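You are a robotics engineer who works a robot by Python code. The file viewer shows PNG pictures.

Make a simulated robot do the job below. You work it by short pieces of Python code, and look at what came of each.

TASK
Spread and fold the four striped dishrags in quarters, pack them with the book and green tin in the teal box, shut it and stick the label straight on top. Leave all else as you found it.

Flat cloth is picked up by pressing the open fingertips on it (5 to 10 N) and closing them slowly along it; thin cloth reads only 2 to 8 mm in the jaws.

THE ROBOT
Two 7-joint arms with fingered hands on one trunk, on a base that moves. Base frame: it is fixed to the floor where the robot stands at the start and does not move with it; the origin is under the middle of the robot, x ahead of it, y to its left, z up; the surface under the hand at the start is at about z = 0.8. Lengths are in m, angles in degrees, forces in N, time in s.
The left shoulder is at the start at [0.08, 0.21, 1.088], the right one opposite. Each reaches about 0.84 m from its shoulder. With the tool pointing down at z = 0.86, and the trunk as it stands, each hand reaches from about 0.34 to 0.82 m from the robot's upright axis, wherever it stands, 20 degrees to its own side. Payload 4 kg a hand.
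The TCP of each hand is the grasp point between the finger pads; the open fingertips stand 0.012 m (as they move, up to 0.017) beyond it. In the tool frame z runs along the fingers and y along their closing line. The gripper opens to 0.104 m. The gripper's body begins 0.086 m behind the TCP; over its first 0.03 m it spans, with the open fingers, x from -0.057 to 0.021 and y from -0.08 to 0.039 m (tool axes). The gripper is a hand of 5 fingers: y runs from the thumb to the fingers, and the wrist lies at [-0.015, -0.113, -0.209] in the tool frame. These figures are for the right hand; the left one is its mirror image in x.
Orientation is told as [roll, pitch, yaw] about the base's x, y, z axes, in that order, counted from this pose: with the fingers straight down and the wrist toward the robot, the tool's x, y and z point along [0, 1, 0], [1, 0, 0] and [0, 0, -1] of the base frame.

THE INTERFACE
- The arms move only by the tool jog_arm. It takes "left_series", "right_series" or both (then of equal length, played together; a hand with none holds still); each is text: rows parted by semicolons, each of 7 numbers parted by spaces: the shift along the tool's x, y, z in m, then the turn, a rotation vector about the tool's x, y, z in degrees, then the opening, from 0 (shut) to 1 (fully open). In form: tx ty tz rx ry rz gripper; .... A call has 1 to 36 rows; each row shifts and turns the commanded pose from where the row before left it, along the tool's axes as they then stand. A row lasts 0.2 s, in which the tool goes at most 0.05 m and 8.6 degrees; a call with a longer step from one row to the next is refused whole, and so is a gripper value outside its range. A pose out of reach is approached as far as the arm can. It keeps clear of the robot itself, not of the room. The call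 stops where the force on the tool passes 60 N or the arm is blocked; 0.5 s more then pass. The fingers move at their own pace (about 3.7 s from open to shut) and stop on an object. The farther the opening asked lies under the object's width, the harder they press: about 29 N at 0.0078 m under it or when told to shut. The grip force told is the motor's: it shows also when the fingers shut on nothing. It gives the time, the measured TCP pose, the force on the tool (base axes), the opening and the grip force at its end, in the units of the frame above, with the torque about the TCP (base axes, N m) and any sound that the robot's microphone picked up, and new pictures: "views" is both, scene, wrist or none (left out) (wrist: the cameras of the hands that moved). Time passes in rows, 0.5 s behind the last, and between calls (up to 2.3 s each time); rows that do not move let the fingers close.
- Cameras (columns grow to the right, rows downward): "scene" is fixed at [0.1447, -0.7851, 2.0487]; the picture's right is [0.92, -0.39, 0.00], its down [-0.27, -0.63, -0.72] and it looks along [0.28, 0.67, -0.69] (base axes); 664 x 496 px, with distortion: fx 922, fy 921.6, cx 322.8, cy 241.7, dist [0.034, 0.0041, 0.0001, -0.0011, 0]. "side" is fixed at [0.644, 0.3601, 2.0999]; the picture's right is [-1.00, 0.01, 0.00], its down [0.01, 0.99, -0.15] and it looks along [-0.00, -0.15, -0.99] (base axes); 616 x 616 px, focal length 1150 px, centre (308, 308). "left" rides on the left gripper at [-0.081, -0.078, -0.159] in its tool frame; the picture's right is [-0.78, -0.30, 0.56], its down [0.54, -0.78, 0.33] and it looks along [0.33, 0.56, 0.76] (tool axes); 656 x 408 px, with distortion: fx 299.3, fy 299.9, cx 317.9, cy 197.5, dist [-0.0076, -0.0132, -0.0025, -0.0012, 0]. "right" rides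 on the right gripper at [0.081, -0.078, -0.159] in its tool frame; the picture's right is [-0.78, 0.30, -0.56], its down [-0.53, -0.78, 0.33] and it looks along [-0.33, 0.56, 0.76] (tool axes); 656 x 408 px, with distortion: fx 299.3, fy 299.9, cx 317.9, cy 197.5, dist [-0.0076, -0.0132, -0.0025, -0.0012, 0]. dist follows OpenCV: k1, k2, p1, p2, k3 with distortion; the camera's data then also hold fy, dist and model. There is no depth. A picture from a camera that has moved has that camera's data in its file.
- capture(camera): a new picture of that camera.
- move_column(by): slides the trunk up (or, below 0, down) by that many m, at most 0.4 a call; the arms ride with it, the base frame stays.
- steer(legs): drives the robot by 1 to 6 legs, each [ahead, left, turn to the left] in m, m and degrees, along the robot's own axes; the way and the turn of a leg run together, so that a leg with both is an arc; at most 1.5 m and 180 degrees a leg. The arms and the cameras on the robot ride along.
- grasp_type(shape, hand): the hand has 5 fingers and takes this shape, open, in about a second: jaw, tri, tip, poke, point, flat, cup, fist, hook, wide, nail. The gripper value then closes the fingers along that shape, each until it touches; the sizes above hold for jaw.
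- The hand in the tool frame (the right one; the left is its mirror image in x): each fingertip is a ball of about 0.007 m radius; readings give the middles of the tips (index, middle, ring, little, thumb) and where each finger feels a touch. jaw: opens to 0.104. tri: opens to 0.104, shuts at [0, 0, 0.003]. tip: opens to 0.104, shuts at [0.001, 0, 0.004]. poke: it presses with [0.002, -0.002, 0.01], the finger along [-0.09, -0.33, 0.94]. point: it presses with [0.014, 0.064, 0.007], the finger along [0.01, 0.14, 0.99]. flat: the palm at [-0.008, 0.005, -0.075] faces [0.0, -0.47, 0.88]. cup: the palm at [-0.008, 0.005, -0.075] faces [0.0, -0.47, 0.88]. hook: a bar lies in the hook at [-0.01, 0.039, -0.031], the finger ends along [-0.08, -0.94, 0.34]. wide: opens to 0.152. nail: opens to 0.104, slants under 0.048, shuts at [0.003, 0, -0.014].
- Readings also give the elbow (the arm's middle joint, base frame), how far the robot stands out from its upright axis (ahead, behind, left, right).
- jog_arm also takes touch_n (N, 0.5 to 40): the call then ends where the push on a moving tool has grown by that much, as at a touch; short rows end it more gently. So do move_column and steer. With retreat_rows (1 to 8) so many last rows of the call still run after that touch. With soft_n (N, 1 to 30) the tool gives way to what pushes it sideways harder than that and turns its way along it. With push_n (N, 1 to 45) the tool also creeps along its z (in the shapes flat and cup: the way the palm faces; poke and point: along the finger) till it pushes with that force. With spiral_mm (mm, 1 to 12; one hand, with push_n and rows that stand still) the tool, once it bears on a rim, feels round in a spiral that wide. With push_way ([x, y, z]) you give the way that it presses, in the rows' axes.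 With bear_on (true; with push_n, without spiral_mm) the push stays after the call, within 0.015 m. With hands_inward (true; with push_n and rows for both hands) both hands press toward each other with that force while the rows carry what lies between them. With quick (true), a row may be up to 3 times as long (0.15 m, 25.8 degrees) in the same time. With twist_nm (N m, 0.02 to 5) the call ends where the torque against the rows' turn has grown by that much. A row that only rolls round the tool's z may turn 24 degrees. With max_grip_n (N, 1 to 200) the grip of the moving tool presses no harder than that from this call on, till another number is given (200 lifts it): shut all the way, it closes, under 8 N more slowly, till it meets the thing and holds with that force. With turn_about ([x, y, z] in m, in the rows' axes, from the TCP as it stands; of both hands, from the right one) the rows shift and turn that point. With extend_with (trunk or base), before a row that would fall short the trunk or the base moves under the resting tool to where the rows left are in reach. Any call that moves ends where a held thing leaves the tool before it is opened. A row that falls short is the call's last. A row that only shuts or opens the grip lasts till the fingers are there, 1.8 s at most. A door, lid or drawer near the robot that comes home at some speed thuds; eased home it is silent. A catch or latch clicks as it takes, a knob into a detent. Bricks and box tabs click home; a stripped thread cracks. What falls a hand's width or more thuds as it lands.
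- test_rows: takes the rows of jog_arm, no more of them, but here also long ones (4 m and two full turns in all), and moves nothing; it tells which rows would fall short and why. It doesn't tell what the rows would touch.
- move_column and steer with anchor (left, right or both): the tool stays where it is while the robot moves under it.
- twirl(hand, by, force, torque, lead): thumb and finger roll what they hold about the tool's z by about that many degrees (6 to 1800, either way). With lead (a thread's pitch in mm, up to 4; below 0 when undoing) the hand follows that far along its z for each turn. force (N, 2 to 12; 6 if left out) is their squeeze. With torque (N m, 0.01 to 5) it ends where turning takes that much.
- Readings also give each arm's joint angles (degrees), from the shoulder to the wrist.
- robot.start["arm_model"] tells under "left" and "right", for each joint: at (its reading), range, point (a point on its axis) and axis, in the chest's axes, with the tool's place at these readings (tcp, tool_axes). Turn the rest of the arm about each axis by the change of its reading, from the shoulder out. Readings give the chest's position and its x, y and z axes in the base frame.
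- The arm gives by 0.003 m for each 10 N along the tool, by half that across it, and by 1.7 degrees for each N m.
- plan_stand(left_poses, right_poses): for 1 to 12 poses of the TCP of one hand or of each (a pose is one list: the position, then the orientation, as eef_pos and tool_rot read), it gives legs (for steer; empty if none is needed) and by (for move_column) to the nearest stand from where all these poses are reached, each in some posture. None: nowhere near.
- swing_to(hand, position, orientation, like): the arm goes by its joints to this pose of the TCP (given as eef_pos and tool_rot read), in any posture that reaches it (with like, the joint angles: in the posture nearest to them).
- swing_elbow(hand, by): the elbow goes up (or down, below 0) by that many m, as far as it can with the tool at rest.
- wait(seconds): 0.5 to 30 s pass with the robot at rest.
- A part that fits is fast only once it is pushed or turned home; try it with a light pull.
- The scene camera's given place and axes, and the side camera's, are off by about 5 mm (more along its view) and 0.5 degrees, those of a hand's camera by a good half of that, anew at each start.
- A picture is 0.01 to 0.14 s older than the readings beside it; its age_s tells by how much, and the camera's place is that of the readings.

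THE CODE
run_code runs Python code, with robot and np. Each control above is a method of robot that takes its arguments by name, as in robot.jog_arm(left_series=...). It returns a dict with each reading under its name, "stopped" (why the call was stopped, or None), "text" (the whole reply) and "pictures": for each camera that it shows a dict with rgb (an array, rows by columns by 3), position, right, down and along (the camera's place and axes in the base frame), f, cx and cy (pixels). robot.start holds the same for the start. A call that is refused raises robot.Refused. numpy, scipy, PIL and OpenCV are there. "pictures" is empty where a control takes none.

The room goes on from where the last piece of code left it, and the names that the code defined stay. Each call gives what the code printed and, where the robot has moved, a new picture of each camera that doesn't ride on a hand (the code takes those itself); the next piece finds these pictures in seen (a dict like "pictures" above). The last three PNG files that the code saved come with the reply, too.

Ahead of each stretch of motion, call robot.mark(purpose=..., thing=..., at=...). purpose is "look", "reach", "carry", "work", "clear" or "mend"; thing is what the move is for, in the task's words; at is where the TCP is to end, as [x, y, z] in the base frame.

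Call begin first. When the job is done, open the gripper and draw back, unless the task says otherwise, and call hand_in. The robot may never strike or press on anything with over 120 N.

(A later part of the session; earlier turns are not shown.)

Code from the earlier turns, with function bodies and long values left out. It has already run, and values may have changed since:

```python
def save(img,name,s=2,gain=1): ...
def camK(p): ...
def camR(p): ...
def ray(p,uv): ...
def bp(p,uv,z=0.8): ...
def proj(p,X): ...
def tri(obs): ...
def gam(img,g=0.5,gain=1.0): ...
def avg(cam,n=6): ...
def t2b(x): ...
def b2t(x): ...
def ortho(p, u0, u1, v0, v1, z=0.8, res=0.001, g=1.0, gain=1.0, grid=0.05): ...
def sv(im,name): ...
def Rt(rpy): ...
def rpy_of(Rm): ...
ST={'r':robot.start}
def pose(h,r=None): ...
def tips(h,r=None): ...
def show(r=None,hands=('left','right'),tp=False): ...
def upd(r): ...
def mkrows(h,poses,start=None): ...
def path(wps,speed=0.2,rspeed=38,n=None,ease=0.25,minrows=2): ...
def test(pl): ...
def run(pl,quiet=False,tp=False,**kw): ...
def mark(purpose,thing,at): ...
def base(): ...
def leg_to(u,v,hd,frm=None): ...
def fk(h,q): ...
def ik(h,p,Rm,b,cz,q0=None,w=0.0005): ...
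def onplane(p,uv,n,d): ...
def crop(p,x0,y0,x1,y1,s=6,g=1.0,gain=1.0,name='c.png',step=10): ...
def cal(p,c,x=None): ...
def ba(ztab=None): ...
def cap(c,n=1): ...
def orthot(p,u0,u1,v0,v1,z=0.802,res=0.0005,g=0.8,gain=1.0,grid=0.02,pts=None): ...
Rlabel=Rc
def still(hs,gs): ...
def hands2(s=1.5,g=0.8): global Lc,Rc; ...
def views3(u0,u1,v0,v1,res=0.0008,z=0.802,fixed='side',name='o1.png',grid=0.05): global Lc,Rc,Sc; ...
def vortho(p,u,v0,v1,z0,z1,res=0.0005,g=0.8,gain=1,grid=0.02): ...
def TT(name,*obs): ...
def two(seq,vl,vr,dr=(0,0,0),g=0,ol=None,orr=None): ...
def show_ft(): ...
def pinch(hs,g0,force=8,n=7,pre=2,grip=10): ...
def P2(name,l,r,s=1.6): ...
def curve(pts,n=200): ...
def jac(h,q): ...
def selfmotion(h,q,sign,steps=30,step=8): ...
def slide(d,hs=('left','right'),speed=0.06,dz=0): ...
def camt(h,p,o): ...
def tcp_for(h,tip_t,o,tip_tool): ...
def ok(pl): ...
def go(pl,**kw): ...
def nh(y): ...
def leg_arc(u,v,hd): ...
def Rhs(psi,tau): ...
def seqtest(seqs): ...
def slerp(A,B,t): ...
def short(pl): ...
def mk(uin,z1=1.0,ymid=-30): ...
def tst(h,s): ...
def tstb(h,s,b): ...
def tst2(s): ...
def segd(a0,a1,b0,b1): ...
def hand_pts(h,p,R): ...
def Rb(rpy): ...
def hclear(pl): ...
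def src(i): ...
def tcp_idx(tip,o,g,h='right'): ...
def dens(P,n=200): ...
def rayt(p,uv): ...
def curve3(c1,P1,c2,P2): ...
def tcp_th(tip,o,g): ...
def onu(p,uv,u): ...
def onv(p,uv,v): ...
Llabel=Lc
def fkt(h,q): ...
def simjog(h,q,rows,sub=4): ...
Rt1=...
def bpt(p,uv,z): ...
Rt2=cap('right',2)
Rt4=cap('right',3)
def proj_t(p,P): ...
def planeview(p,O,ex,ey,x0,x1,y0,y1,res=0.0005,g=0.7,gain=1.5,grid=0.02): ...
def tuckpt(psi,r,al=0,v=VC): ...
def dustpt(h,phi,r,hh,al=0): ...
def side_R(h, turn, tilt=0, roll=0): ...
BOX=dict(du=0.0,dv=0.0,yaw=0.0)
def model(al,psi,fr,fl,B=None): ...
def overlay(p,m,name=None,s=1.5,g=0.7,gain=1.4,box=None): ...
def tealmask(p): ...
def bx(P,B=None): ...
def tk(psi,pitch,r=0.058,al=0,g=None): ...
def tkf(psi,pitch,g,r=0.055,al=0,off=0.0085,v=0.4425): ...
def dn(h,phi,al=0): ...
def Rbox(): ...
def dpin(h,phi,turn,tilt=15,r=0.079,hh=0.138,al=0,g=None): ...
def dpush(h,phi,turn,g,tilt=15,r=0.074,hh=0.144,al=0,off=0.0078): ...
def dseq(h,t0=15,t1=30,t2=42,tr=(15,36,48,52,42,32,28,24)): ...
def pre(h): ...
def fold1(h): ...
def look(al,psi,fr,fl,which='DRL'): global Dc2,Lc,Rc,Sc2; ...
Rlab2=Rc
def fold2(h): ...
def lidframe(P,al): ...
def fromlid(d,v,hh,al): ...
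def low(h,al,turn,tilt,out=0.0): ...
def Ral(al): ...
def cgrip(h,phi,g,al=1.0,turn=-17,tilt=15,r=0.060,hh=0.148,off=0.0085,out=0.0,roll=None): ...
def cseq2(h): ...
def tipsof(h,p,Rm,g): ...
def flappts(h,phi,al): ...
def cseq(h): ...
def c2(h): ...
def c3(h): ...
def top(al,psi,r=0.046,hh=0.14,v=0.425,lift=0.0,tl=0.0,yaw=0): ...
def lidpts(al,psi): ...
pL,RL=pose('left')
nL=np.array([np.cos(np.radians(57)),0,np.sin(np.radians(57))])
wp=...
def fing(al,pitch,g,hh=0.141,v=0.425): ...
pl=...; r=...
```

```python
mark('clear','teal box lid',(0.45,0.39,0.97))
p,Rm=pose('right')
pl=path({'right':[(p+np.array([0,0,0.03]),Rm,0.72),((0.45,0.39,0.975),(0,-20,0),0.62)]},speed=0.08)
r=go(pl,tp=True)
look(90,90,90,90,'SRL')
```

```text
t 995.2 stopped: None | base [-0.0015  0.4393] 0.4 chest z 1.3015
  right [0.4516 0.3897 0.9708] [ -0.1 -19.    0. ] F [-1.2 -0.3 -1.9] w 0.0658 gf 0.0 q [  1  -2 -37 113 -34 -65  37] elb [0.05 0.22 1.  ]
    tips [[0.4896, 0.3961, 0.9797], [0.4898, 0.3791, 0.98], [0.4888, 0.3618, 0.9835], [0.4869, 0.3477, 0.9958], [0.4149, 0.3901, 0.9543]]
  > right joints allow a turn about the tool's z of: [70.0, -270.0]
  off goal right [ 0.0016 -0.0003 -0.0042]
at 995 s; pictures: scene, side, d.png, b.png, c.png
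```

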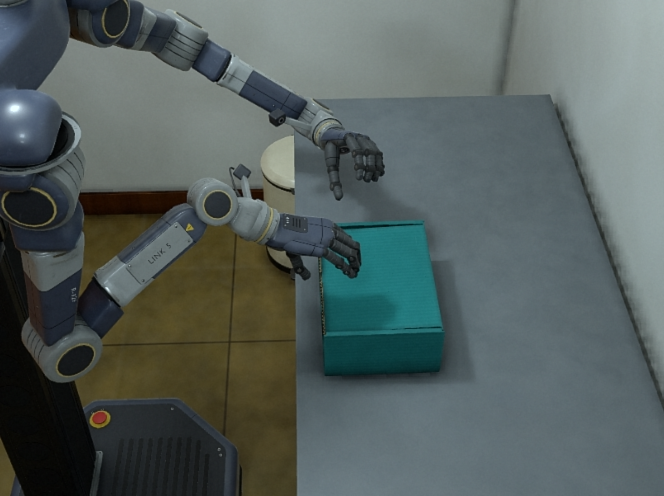

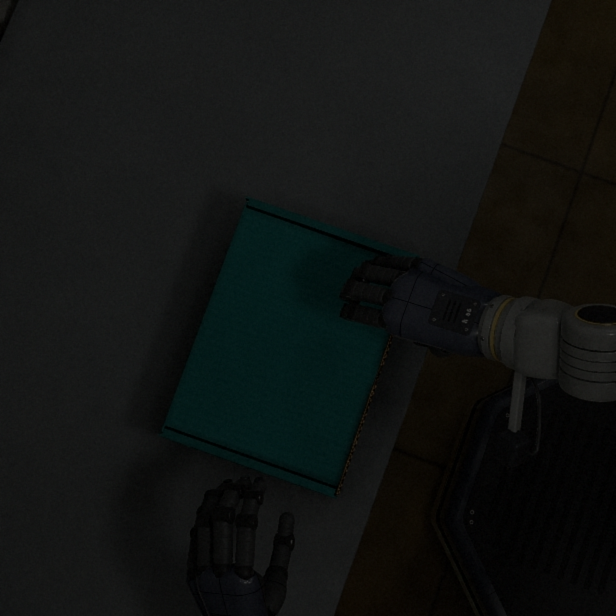

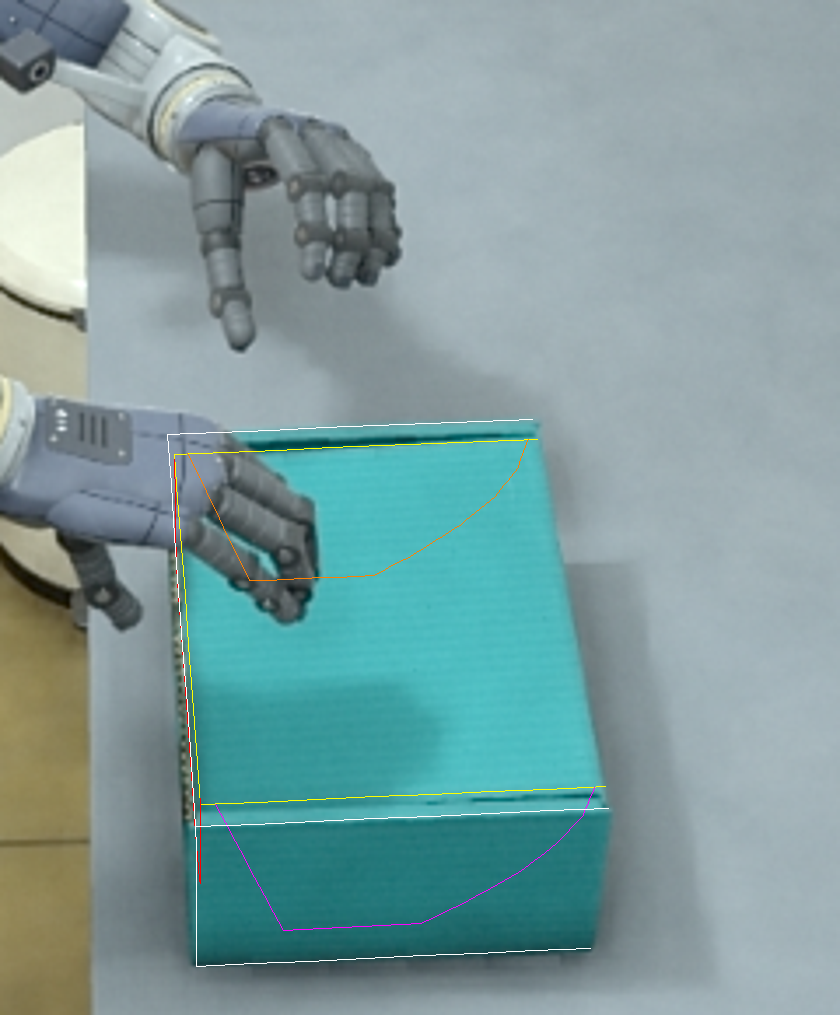

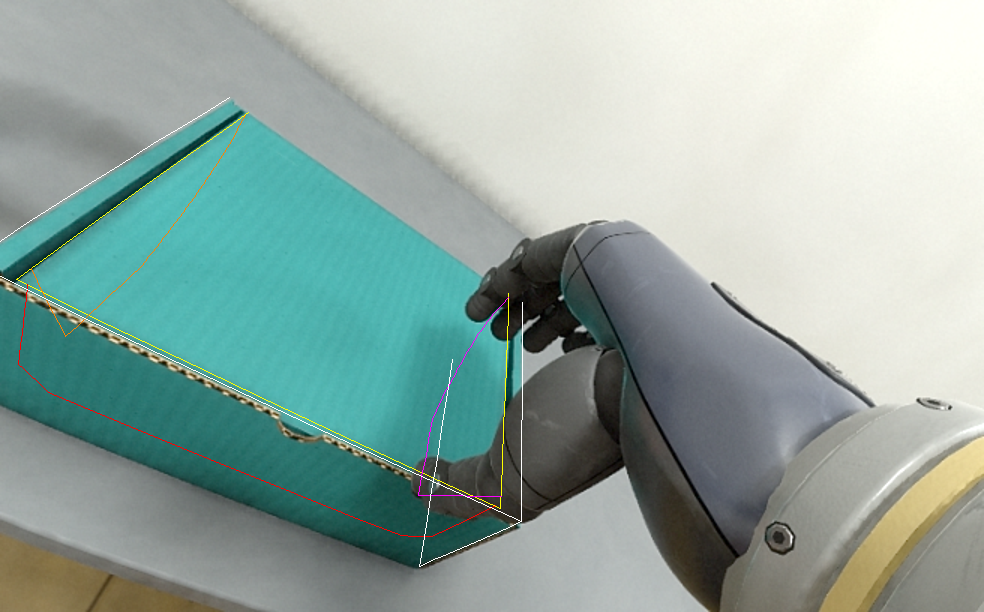

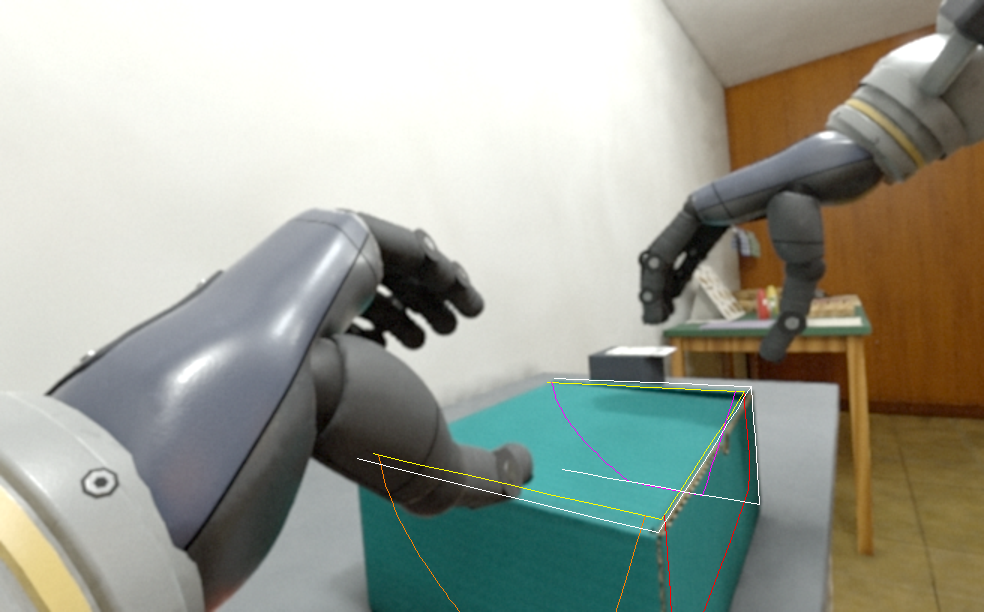

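```python
crop(Rlab2,490,20,656,150,s=6,g=0.9,gain=1.0,name='a.png')
crop(Rt4,100,300,320,408,s=4.5,g=0.8,gain=1.1,name='b.png')
sv(Rlabel['rgb'].astype(np.uint8),'c.png')
print(b2t(np.array(Rlabel['position'])),b2t(np.array(Rlab2['position'])),b2t(np.array(Rt4['position'])),b2t(np.array(Llabel['position'])))
```

```text
[0.3561 0.095  1.0063] [0.4421 0.2212 1.1636] [ 0.5899 -0.0863  1.1172] [0.3863 0.528  1.2211]
at 995 s; pictures: a.png, b.png, c.png
```

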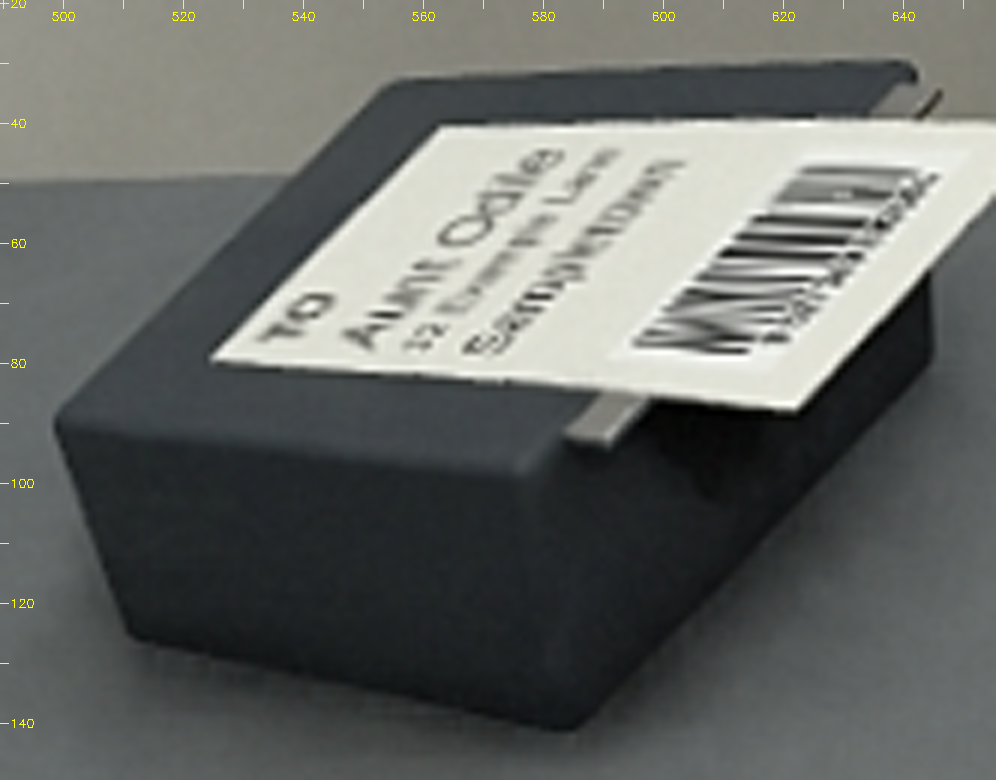

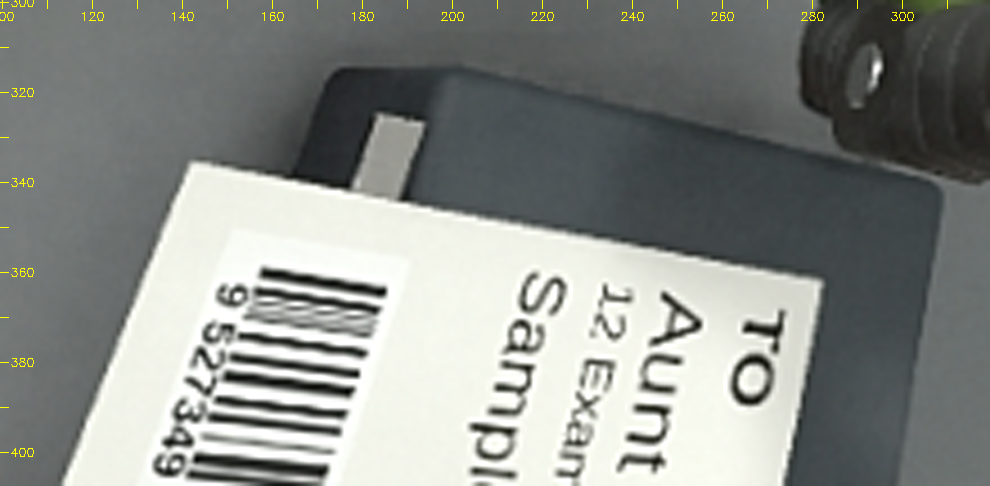

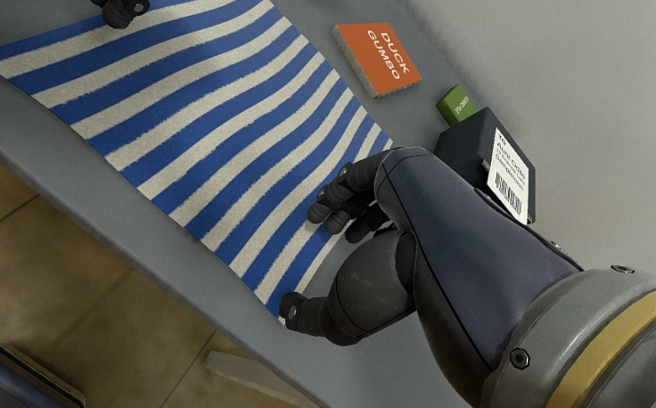

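```python
TT('lab far-left',(Rt1,(85.5,269.5)),(Rt2,(162.5,177.5)),(Rt4,(282,361.3)),(Rlab2,(524,78.7)))
TT('lab near-left',(Rt4,(141.3,334.7)),(Rlab2,(622.3,87.7)))
TT('plate front-left',(Rt4,(182.8,324.3)),(Rlab2,(590.5,93)))
TT('plate back-left',(Rt4,(193.3,326.3)),(Rlab2,(583,91.8)))
print('far-right',bpt(Rlab2,(562.3,40.2),0.872))
print('disp corners',[np.round(bpt(Rlab2,uv,0.871),3).tolist() for uv in [(498,90),(578,98),(641,30),(554,33)]])
sv(np.array(orthot(Rlab2,0.60,0.80,-0.24,-0.04,z=0.872,res=0.00025)),'a.png')
sv(np.array(orthot(Rt4,0.60,0.80,-0.24,-0.04,z=0.872,res=0.00025)),'b.png')
```

```text
lab far-left [ 0.7512 -0.0866  0.8736] [[3.4, -0.7], [4.6, -1.2], [2.2, -0.6], [3.9, -0.0]]
lab near-left [ 0.6376 -0.0871  0.8718] [[3.9, -0.8], [2.8, -0.1]]
plate front-left [ 0.6621 -0.0751  0.871 ] [[3.8, -0.8], [2.8, 0.1]]
plate back-left [ 0.6698 -0.0749  0.8718] [[3.9, -0.8], [2.9, 0.1]]
far-right [ 0.7592 -0.1655  0.872 ]
disp corners [[0.781, -0.063, 0.871], [0.672, -0.065, 0.871], [0.675, -0.183, 0.871], [0.784, -0.183, 0.871]]
at 995 s; pictures: a.png, b.png
```

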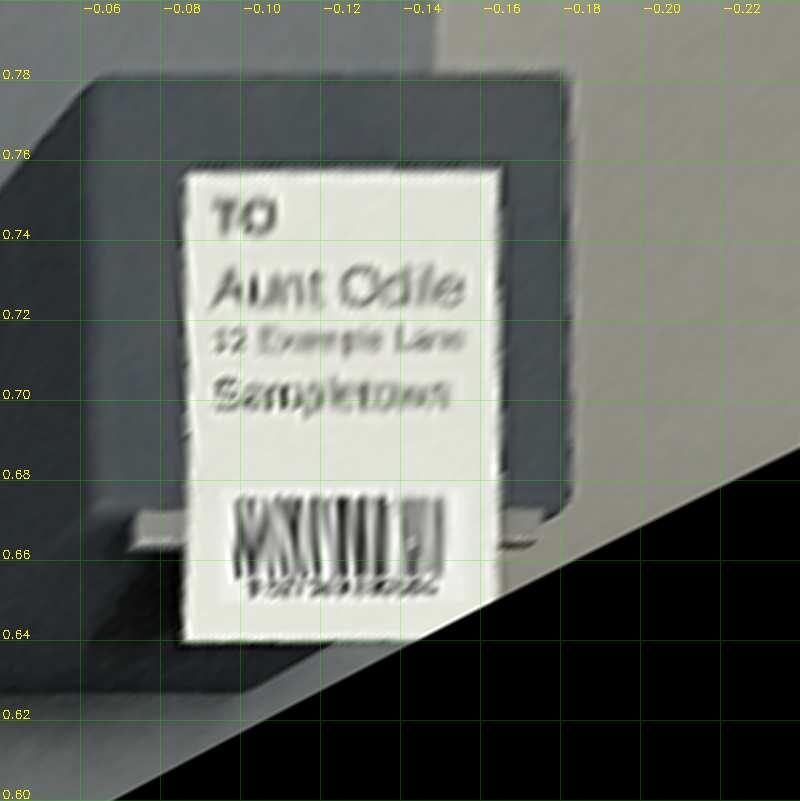

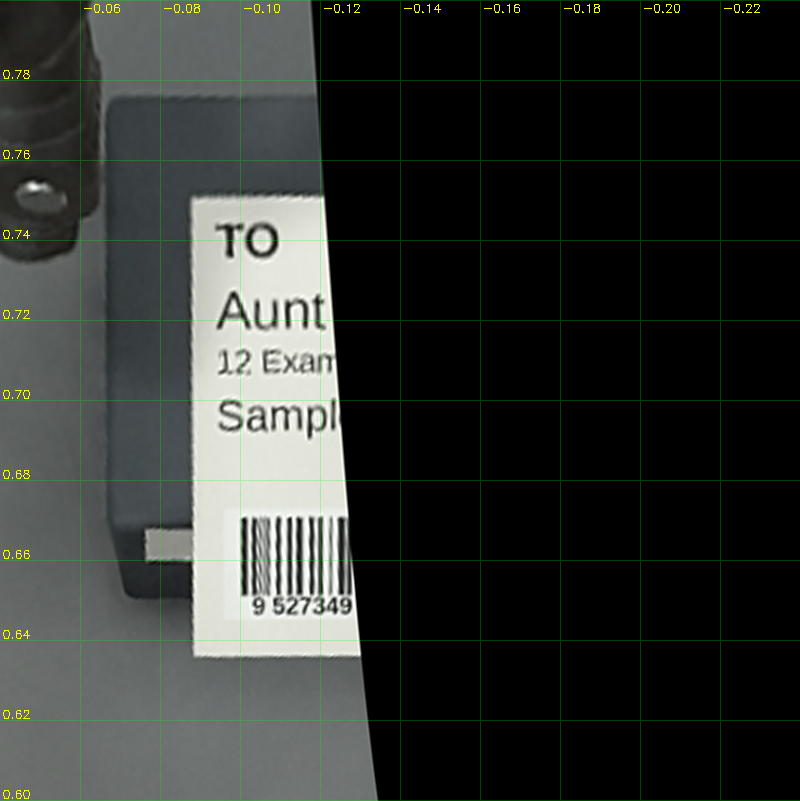

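```python
print(rpy_of(pose('left')[1]))
pk=tcp_th((0.644,-0.123,0.866),(0,-62,0),0.0)
poses={'pick':(pk,Rt((0,-62,0))),'peel':(pk+np.array([0,0,0.06]),Rt((0,-50,0))),'lay':(np.array([0.487,0.441,0.925]),Rt((0,-55,1.5))),'press':(np.array([0.53,0.43,0.91]),Rt((0,-25,1.5)))}
for b_ in [(0.0,0.439,0.4),(0.0,0.32,0),(-0.03,0.30,0),(0.0,0.439,-15)]:
  for cz in (1.15,1.22,1.30):
    print(b_,cz)
    for k,(p,Rm) in poses.items():
        q,e,a,pts=ik('right',p,Rm,b_,cz,q0=[20,20,-40,90,-30,-50,40])
        print('   ',k,np.round(q).astype(int),round(e,3),round(a,1),np.round(pts[3],2),np.round(pts[5],2))
seqtest({'right':[((0.52,0.1,0.98),(0,-45,0)),(pk,(0,-62,0))]})
```

```text
[-51.2 -53.3 -27.5]
(0.0, 0.439, 0.4) 1.15
    pick [ 57  45 -24  33 -47  48  62] 0.0 0.0 [0.19 0.06 0.92] [ 0.41 -0.14  0.87]
    peel [ 42  46  15  52  70 -54 -79] 0.0 0.0 [0.24 0.1  0.93] [ 0.41 -0.14  0.98]
    lay [  0  -3 -47 108 -79 -47  70] 0.0 0.0 [0.06 0.21 0.85] [0.25 0.42 0.95]
    press [-23  20 -14 106 -29 -73  32] 0.0 0.0 [0.16 0.26 0.86] [0.34 0.41 1.05]
(0.0, 0.439, 0.4) 1.22
    pick [ 50  53 -33   4 -24  61  44] 0.001 0.4 [0.22 0.05 1.03] [ 0.41 -0.14  0.87]
    peel [ 39  45  25  41  73 -55 -96] 0.0 0.0 [0.24 0.11 1.  ] [ 0.41 -0.14  0.98]
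    lay [-11  -6 -34  97 -94 -44  90] 0.0 0.0 [0.04 0.21 0.92] [0.25 0.42 0.95]
    press [ -7  14 -33 100 -32 -63  43] 0.0 0.0 [0.14 0.22 0.92] [0.34 0.41 1.05]
(0.0, 0.439, 0.4) 1.3
    pick [ 49  48 -40   4 -13  56  37] 0.026 7.3 [0.21 0.06 1.09] [ 0.39 -0.1   0.91]
    peel [ 55  50 -36  18 -39  47  58] 0.0 0.0 [0.2  0.04 1.09] [ 0.41 -0.14  0.98]
    lay [ -25   -5  -21   81 -107  -48  110] 0.0 0.0 [0.05 0.2  1.  ] [0.25 0.42 0.95]
    press [  1   9 -41  89 -40 -51  54] 0.0 0.0 [0.12 0.22 1.  ] [0.34 0.41 1.05]
(0.0, 0.32, 0) 1.15
    pick [ 51  26 -23  62 -58  34  69] 0.0 0.0 [0.15 0.01 0.87] [ 0.41 -0.14  0.87]
    peel [ 39  30  -3  77  66 -40 -61] 0.0 0.0 [0.18 0.03 0.88] [ 0.41 -0.14  0.98]
    lay [-37  19 -31  88 -76 -68  76] 0.0 0.0 [0.15 0.15 0.86] [0.25 0.42 0.95]
    press [-46  33  -5  87 -41 -75  44] 0.0 0.0 [0.18 0.21 0.89] [0.34 0.41 1.05]
(0.0, 0.32, 0) 1.22
    pick [ 48  28 -21  46 -42  41  50] 0.0 0.0 [0.16 0.01 0.95] [ 0.41 -0.14  0.87]
    peel [ 31  27  10  67  77 -40 -81] 0.0 0.0 [0.18 0.05 0.94] [ 0.41 -0.14  0.98]
    lay [-33  17 -38  77 -82 -68  90] 0.0 0.0 [0.15 0.14 0.93] [0.25 0.42 0.95]
    press [-37  27 -17  81 -41 -69  56] 0.0 0.0 [0.18 0.18 0.94] [0.34 0.41 1.05]
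(0.0, 0.32, 0) 1.3
    pick [ 41  38 -27  13 -19  58  30] 0.0 0.0 [ 0.2  -0.01  1.05] [ 0.41 -0.14  0.87]
    peel [ 53  28 -30  52 -60  30  70] 0.0 0.0 [0.15 0.   1.03] [ 0.41 -0.14  0.98]
    lay [-33  18 -42  61 -85 -70 107] 0.0 0.0 [0.16 0.14 1.01] [0.25 0.42 0.95]
    press [-31  25 -28  70 -45 -61  70] 0.0 0.0 [0.18 0.16 1.02] [0.34 0.41 1.05]
(-0.03, 0.3, 0) 1.15
    pick [ 49  30 -29  58 -46  28  61] 0.0 0.0 [ 0.13 -0.02  0.88] [ 0.41 -0.14  0.87]
    peel [ 37  32  -8  73  65 -34 -58] 0.0 0.0 [0.16 0.   0.89] [ 0.41 -0.14  0.98]
    lay [-38  25 -30  80 -74 -67  78] 0.0 0.0 [0.15 0.15 0.87] [0.25 0.42 0.95]
    press [-44  38  -6  78 -40 -72  46] 0.0 0.0 [0.18 0.21 0.9 ] [0.34 0.41 1.05]
(-0.03, 0.3, 0) 1.22
    pick [ 44  31 -25  41 -32  39  42] 0.0 0.0 [ 0.15 -0.01  0.95] [ 0.41 -0.14  0.87]
    peel [ 66  43 -68  64 -37  10  76] 0.0 0.0 [ 0.11 -0.1   0.99] [ 0.41 -0.14  0.98]
    lay [-35  23 -36  69 -79 -67  92] 0.0 0.0 [0.14 0.14 0.94] [0.25 0.42 0.95]
    press [-37  34 -18  72 -40 -66  58] 0.0 0.0 [0.18 0.17 0.96] [0.34 0.41 1.05]
(-0.03, 0.3, 0) 1.3
    pick [ 34  43 -25   4 -13  59  26] 0.002 0.5 [ 0.21 -0.02  1.07] [ 0.41 -0.14  0.87]
    peel [ 50  32 -37  48 -46  25  62] 0.0 0.0 [ 0.14 -0.03  1.04] [ 0.41 -0.14  0.98]
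    lay [-36  25 -41  53 -82 -69 109] 0.0 0.0 [0.15 0.15 1.02] [0.25 0.42 0.95]
    press [-33  31 -27  61 -43 -59  72] 0.0 0.0 [0.18 0.16 1.04] [0.34 0.41 1.05]
(0.0, 0.439, -15) 1.15
    pick [ 32  56 -35  14 -24  49  50] 0.0 0.0 [0.18 0.03 0.97] [ 0.41 -0.14  0.87]
    peel [ 21  53  18  39  70 -48 -86] 0.0 0.0 [0.21 0.09 0.96] [ 0.41 -0.14  0.98]
    lay [-15  11 -48  98 -70 -50  71] 0.0 0.0 [0.07 0.2  0.85] [0.25 0.42 0.95]
    press [-31  30 -22  93 -24 -70  36] 0.0 0.0 [0.16 0.24 0.88] [0.34 0.41 1.05]
(0.0, 0.439, -15) 1.22
    pick [ 28  55 -37   4 -15  52  41] 0.015 4.0 [0.19 0.04 1.04] [ 0.4  -0.12  0.89]
    peel [ 38  57 -48  25 -34  35  68] 0.0 0.0 [0.16 0.01 1.04] [ 0.41 -0.14  0.98]
    lay [ -8   8 -56  87 -84 -47  89] 0.0 0.0 [0.05 0.19 0.92] [0.25 0.42 0.95]
    press [-22  25 -34  87 -27 -61  46] 0.0 0.0 [0.14 0.22 0.94] [0.34 0.41 1.05]
(0.0, 0.439, -15) 1.3
    pick [ 27  50 -41   4  -6  48  34] 0.043 10.4 [0.18 0.06 1.1 ] [ 0.38 -0.09  0.93]
    peel [ 28  57 -40   4 -24  44  50] 0.009 2.2 [0.19 0.04 1.13] [ 0.41 -0.12  0.99]
    lay [ -2  11 -68  72 -93 -52 109] 0.0 0.0 [0.07 0.19 1.  ] [0.25 0.42 0.95]
    press [-18  21 -40  77 -35 -50  58] 0.0 0.0 [0.12 0.21 1.02] [0.34 0.41 1.05]
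right hand would fall short: row 2 (row 2: joint 4 at its end (1 is at the shoulder); short by 0.048 m and 3.0 degrees; the last pose is in reach with the trunk moved by -0.2 m; with extend_with the robot looks for a place from which the rows are in reach)
right fingertips at the last pose, as now bent (base frame): [[0.578, -0.352, 0.904], [0.572, -0.368, 0.903], [0.563, -0.383, 0.906], [0.548, -0.392, 0.913], [0.54, -0.343, 0.834]]
at 995 s; pictures: scene, side
```

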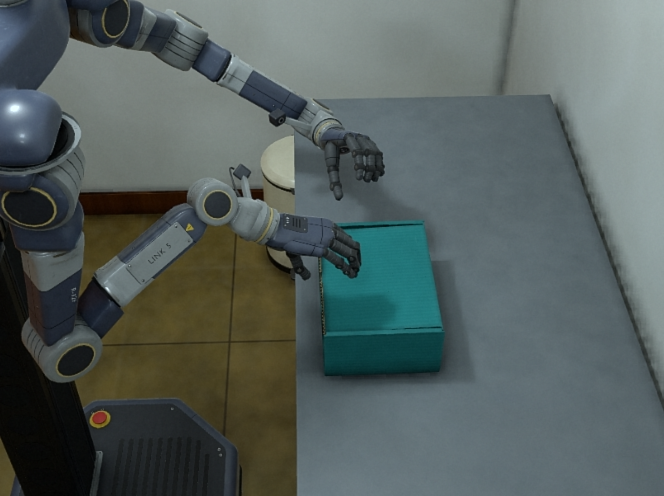

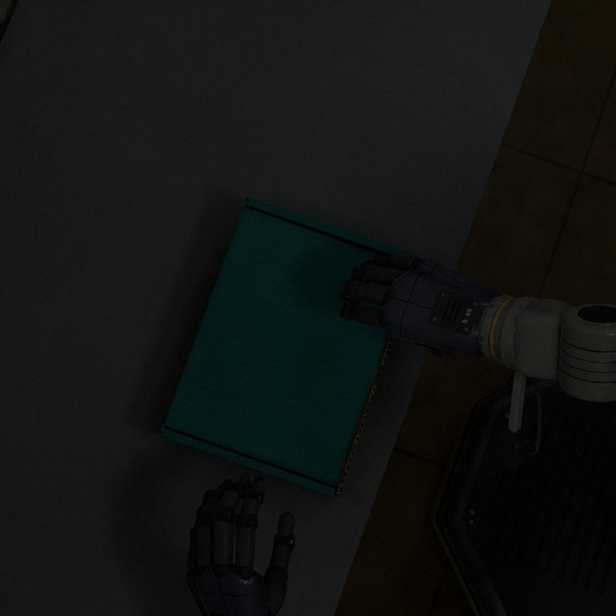

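```python
RP=Rt((0,0,-88.5))
pL,RL=pose('left')
wp={'right':[((0.49,0.25,1.02),(0,-33,0),0.5),((0.54,0.04,1.04),(0,-50,0),0.4),((0.578,-0.123,1.035),(0,-62,0),0.3)],
    'left':[((0.505,0.61,1.03),slerp(RL,RP,0.25),0.5),((0.535,0.61,1.10),slerp(RL,RP,0.65),0.38),((0.565,0.59,1.13),RP,0.28)]}
pl=path(wp,speed=0.25)
print(len(pl['left']),ok(pl))
for h in pl: print(h,np.round(simjog(h,ST['r'][h+'_joint angles'],pl[h])[[3,7,11,-1]]).astype(int).tolist())
```

```text
15 True
right [[11, -11, -20, 121, -13, -45, 9], [18, -2, 13, 109, 53, -40, -50], [34, 22, 25, 74, 83, -57, -88], [42, 35, 28, 52, 87, -64, -101]]
left [[61, 63, -107, 61, -6, 68, 83], [54, 85, -107, 67, -13, 64, 92], [41, 102, -110, 62, -21, 67, 99], [33, 107, -113, 59, -26, 70, 101]]
at 995 s; pictures: scene, side
```

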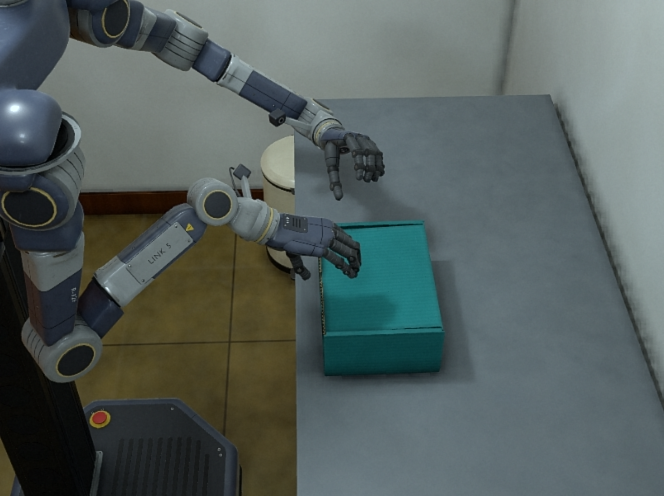

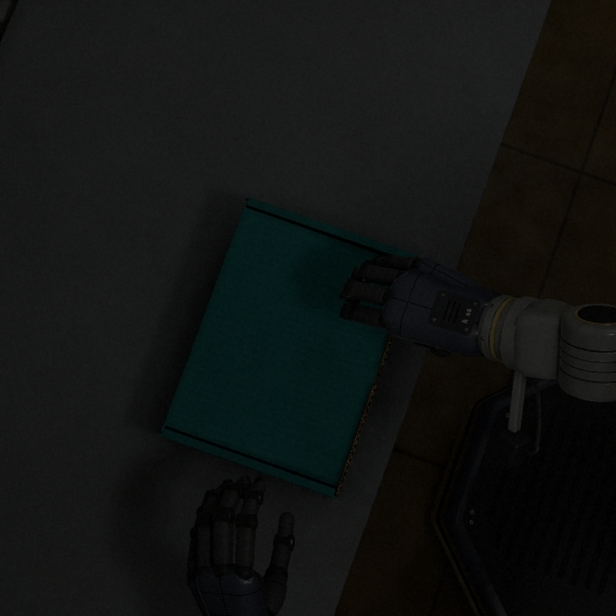

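```python
mark('reach','label',pk)
r=go(pl,tp=False)
Ra=cap('right',3)
r=upd(robot.move_column(by=-0.15)); show(r,tp=True)
Rb_=cap('right',3)
sv(Ra['rgb'].astype(np.uint8),'a.png'); sv(Rb_['rgb'].astype(np.uint8),'b.png')
```

```text
t 999.4 stopped: None | base [-0.0015  0.4393] 0.4 chest z 1.3011
  right [ 0.576  -0.1251  1.0317] [  0.6 -62.1  -0.6] F [-0.4  0.5 -3. ] w 0.0336 gf 0.1 q [  43   34   26   52   89  -64 -101] elb [0.2  0.13 1.04]
  left [0.565  0.5888 1.1313] [  0.4  -0.1 -88.3] F [-0.6  1.7 -0.2] w 0.0288 gf 0.1 q [  34  106 -109   60  -31   70  104] elb [0.3  0.83 1.39]
  > left joints allow a turn about the tool's z of: [50.0, 0.0]
  > right joints allow a turn about the tool's z of: [50.0, -90.0]
  off goal right [-0.002  -0.0021 -0.0033]
t 1001.8 stopped: None | base [-0.0015  0.4393] 0.4 chest z 1.1516
  left [0.5641 0.5886 0.9822] [  0.4  -0.1 -88.3] F [-0.9  1.4  0.7] w 0.0288 gf 0.1 q [  35  106 -109   60  -31   70  104] elb [0.3  0.83 1.24]
    tips [[0.5594, 0.5671, 0.9782], [0.5759, 0.5681, 0.9784], [0.5915, 0.5676, 0.9824], [0.6065, 0.566, 0.9947], [0.5634, 0.6109, 0.9796]]
  right [ 0.5757 -0.1248  0.8824] [  0.5 -62.1  -0.6] F [-0.8 -0.7 -2.1] w 0.0336 gf 0.1 q [  43   34   25   52   90  -64 -101] elb [0.2  0.13 0.89]
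    tips [[0.5899, -0.1184, 0.9015], [0.5902, -0.1356, 0.9008], [0.5874, -0.1524, 0.902], [0.5769, -0.1682, 0.9104], [0.5675, -0.1247, 0.8602]]
at 1002 s; pictures: scene, side, a.png, b.png
```

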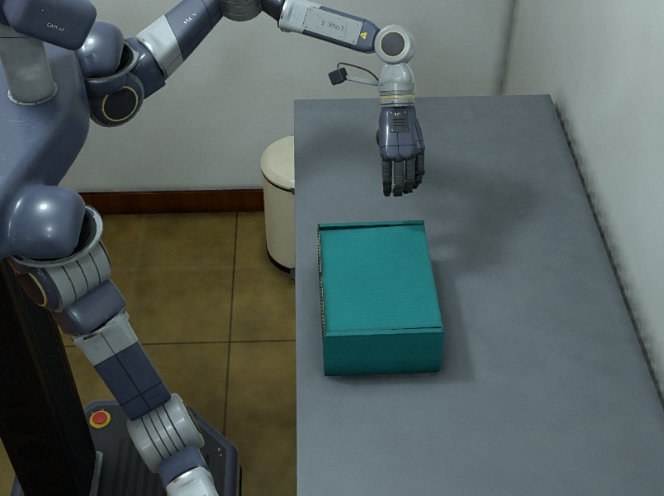

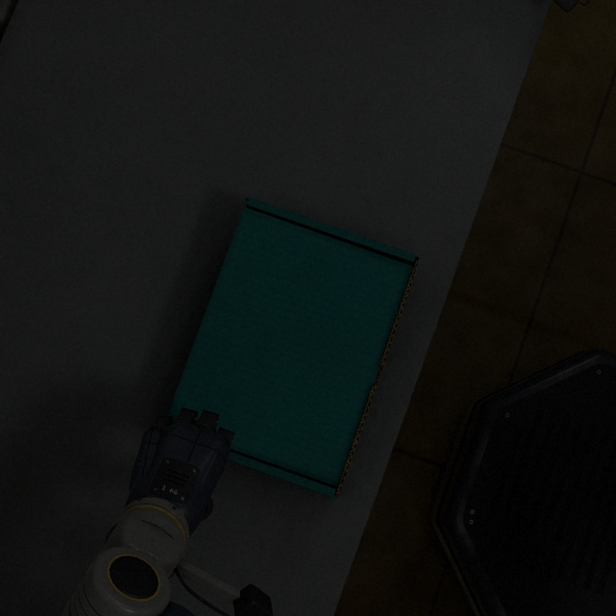

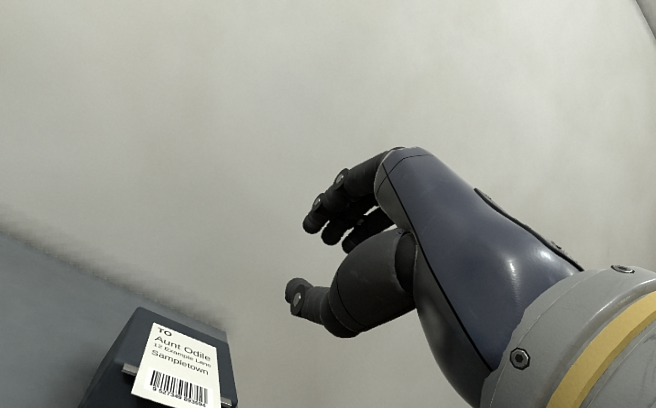

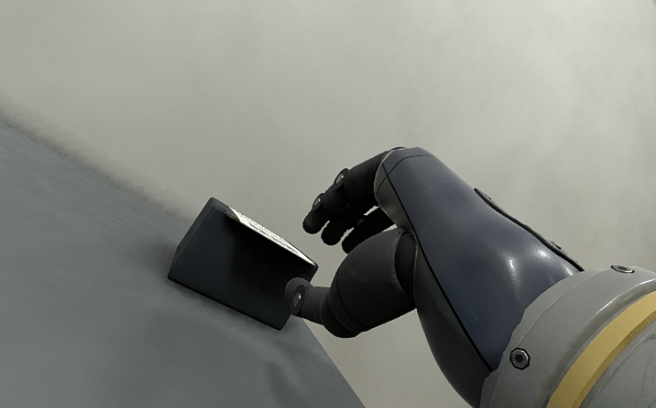

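```python
crop(Ra,110,310,250,408,s=7,g=0.9,gain=1.1,name='a.png')
crop(Rb_,200,190,330,280,s=7,g=0.7,gain=1.2,name='b.png')
```

```text
at 1002 s; pictures: a.png, b.png
```

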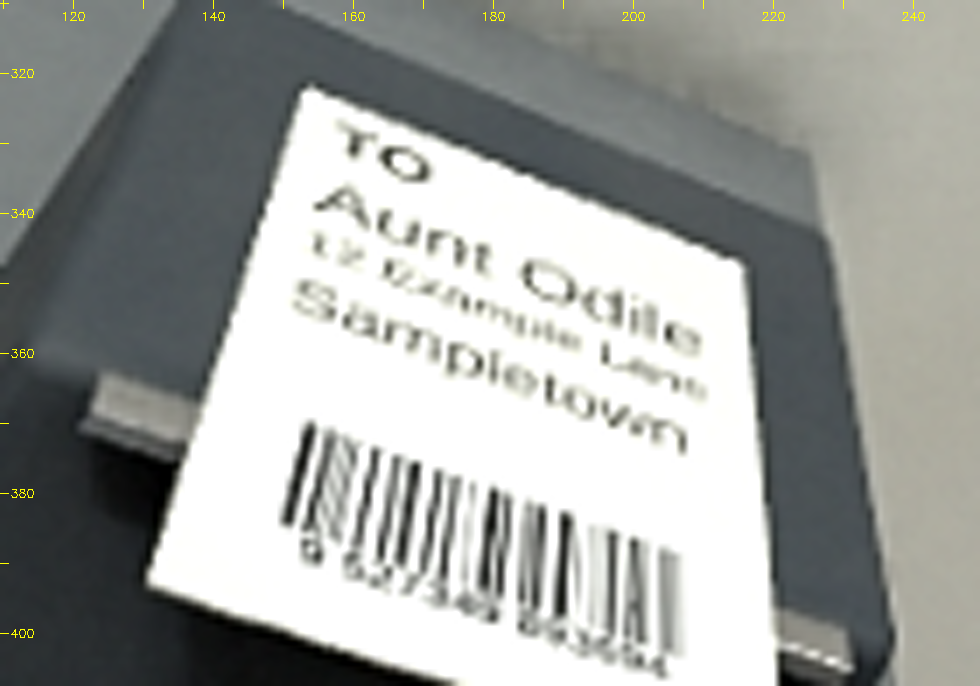

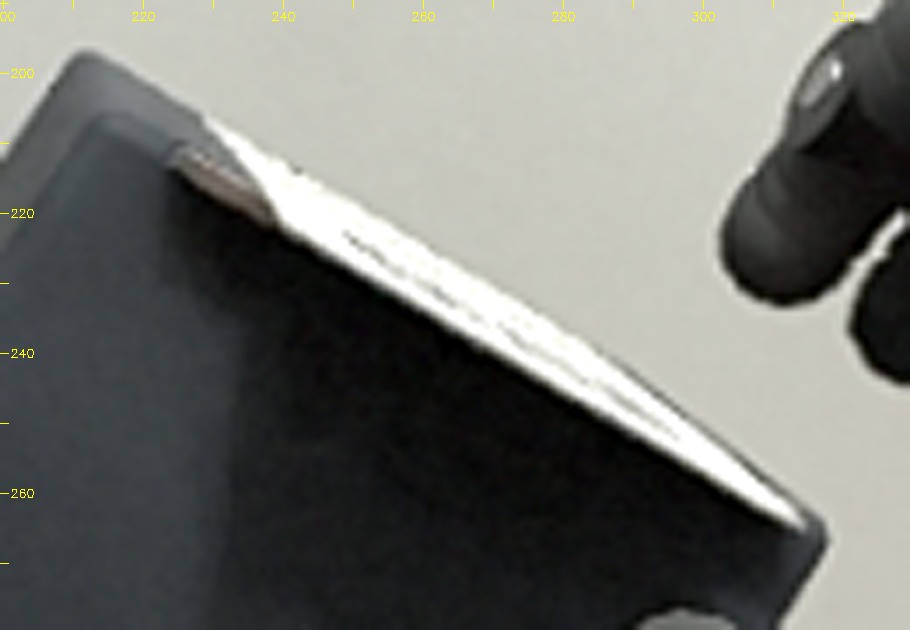

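```python
TT('near-left',(Ra,(130,392.3)),(Rb_,(239.5,221.3)))
TT('far-left',(Ra,(152.5,321.3)),(Rb_,(227.7,205.7)))
TT('plate front-left',(Ra,(121.5,368.3)),(Rb_,(224.5,211.8)))
print('near-right',onu(Rb_,(314.3,264.7),0.638), 'far-right',bpt(Ra,(215.3,346.5),0.872), 'plate R',bpt(Ra,(231,404.3),0.8715))
sv(np.array(orthot(Ra,0.62,0.78,-0.20,-0.05,z=0.872,res=0.0002)),'a.png')
```

```text
near-left [ 0.6399 -0.0836  0.8703] [[-0.3, -0.1], [0.2, 0.1]]
far-left [ 0.7545 -0.0823  0.8714] [[-0.3, -0.1], [0.2, 0.1]]
plate front-left [ 0.6648 -0.0722  0.8692] [[0.2, 0.1], [-0.2, -0.1]]
near-right [ 0.638  -0.1591  0.8706] far-right [ 0.7544 -0.1593  0.872 ] plate R [ 0.6634 -0.1716  0.8715]
at 1002 s; pictures: a.png
```

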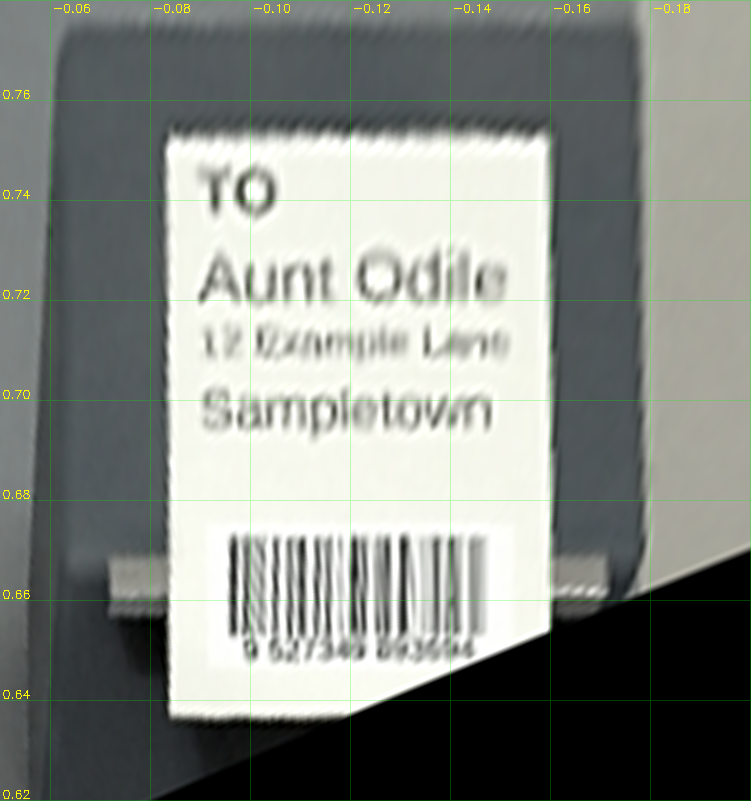

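```python
oL=(0,-62,0)
pl=path({'right':[(tcp_th((0.61,-0.119,0.8585),oL,0.24),oL,0.24),(tcp_th((0.6465,-0.119,0.859),oL,0.18),oL,0.18)]},speed=0.07)
r=go(pl,tp=True)
Rc=cap('right',3); crop(Rc,200,160,420,340,s=4.5,g=0.7,gain=1.3,name='a.png')
```

```text
t 1003.8 stopped: None | base [-0.0015  0.4393] 0.4 chest z 1.1516
  right [ 0.6532 -0.1192  0.8744] [  0.6 -62.1  -0.6] F [-1.   0.  -2.1] w 0.0196 gf 0.0 q [  39   45   27   34   92  -58 -113] elb [0.24 0.11 0.93]
    tips [[0.6645, -0.113, 0.8864], [0.6645, -0.1306, 0.888], [0.661, -0.1458, 0.8894], [0.6522, -0.1617, 0.8966], [0.6481, -0.1181, 0.8583]]
  > right joints allow a turn about the tool's z of: [50.0, -30.0]
at 1004 s; pictures: scene, side, a.png
```

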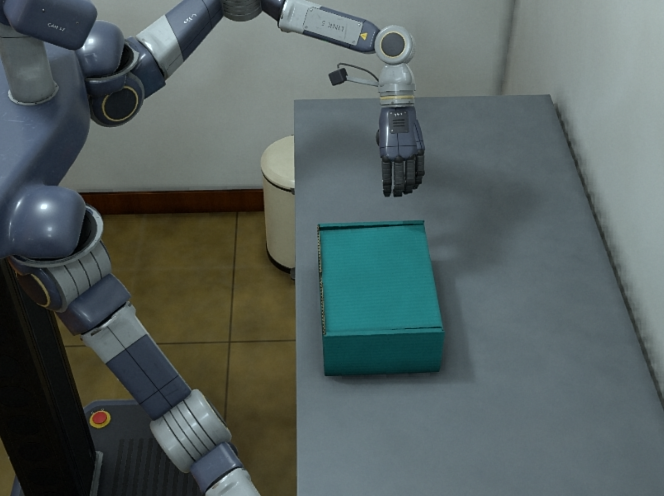

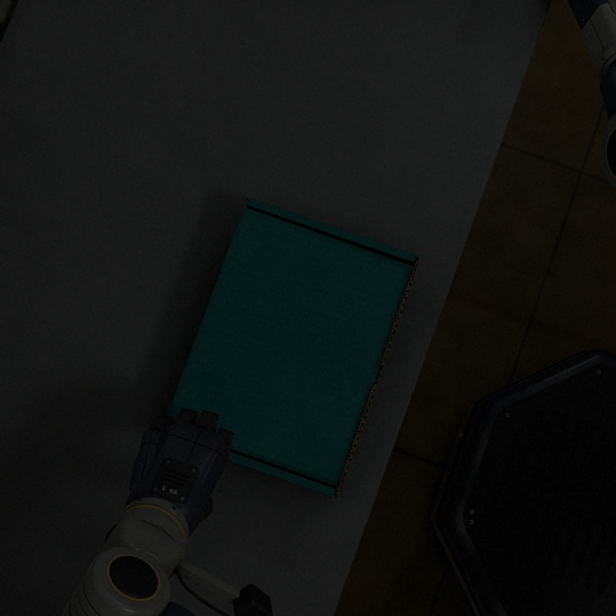

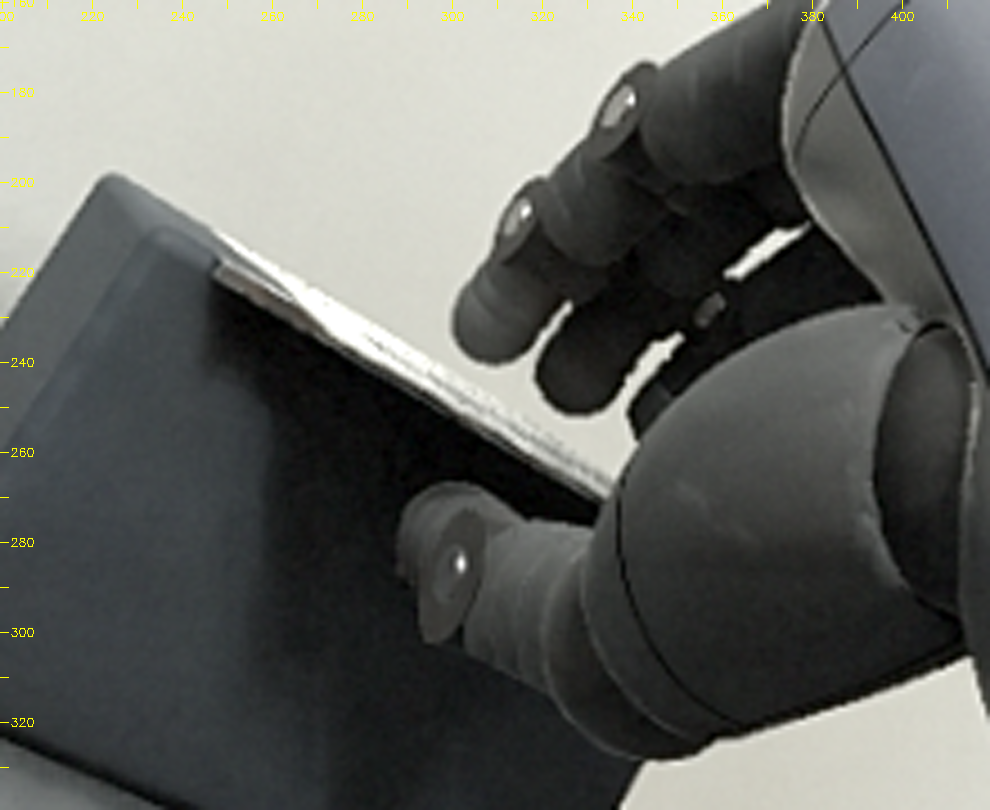

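```python
pl={'right':[(np.array([0.6505,-0.1192,0.8752]),Rt(oL),0.10),(np.array([0.648,-0.1192,0.876]),Rt(oL),0.04),(np.array([0.647,-0.1192,0.8762]),Rt(oL),0.0),(np.array([0.647,-0.1192,0.8762]),Rt(oL),0.0),(np.array([0.647,-0.1192,0.8762]),Rt(oL),0.0),(np.array([0.647,-0.1192,0.8762]),Rt(oL),0.0)]}
r=go(pl,tp=True,max_grip_n=9)
Rc=cap('right',3); crop(Rc,200,160,420,340,s=4.5,g=0.7,gain=1.3,name='a.png')
```

```text
t 1005.5 stopped: None | base [-0.0015  0.4393] 0.4 chest z 1.1517
  right [ 0.6469 -0.1188  0.8784] [ -0.6 -61.9   0.5] F [ 0.7 -0.2  1.3] w 0.0 gf 9.3 q [  39   44   26   36   91  -58 -111] elb [0.24 0.11 0.92]
    tips [[0.6543, -0.1128, 0.8812], [0.6546, -0.131, 0.8825], [0.6493, -0.1468, 0.8838], [0.6374, -0.1617, 0.8864], [0.6456, -0.1192, 0.8718]]
  > left_mean force: [-0.48, 1.53, 0.52]
  > right_mean force: [-0.23, 0.49, -0.29]
  > right_touch: [[0.0055, 0.0024, 0.0065], [-0.0131, 0.003, 0.0091], [-0.0275, -0.0002, 0.0024], -, [-0.0006, -0.0029, -0.0043]]
  > right joints allow a turn about the tool's z of: [50.0, -30.0]
  off goal right [-0.0001  0.0004  0.0022]
at 1005 s; pictures: scene, side, a.png
```

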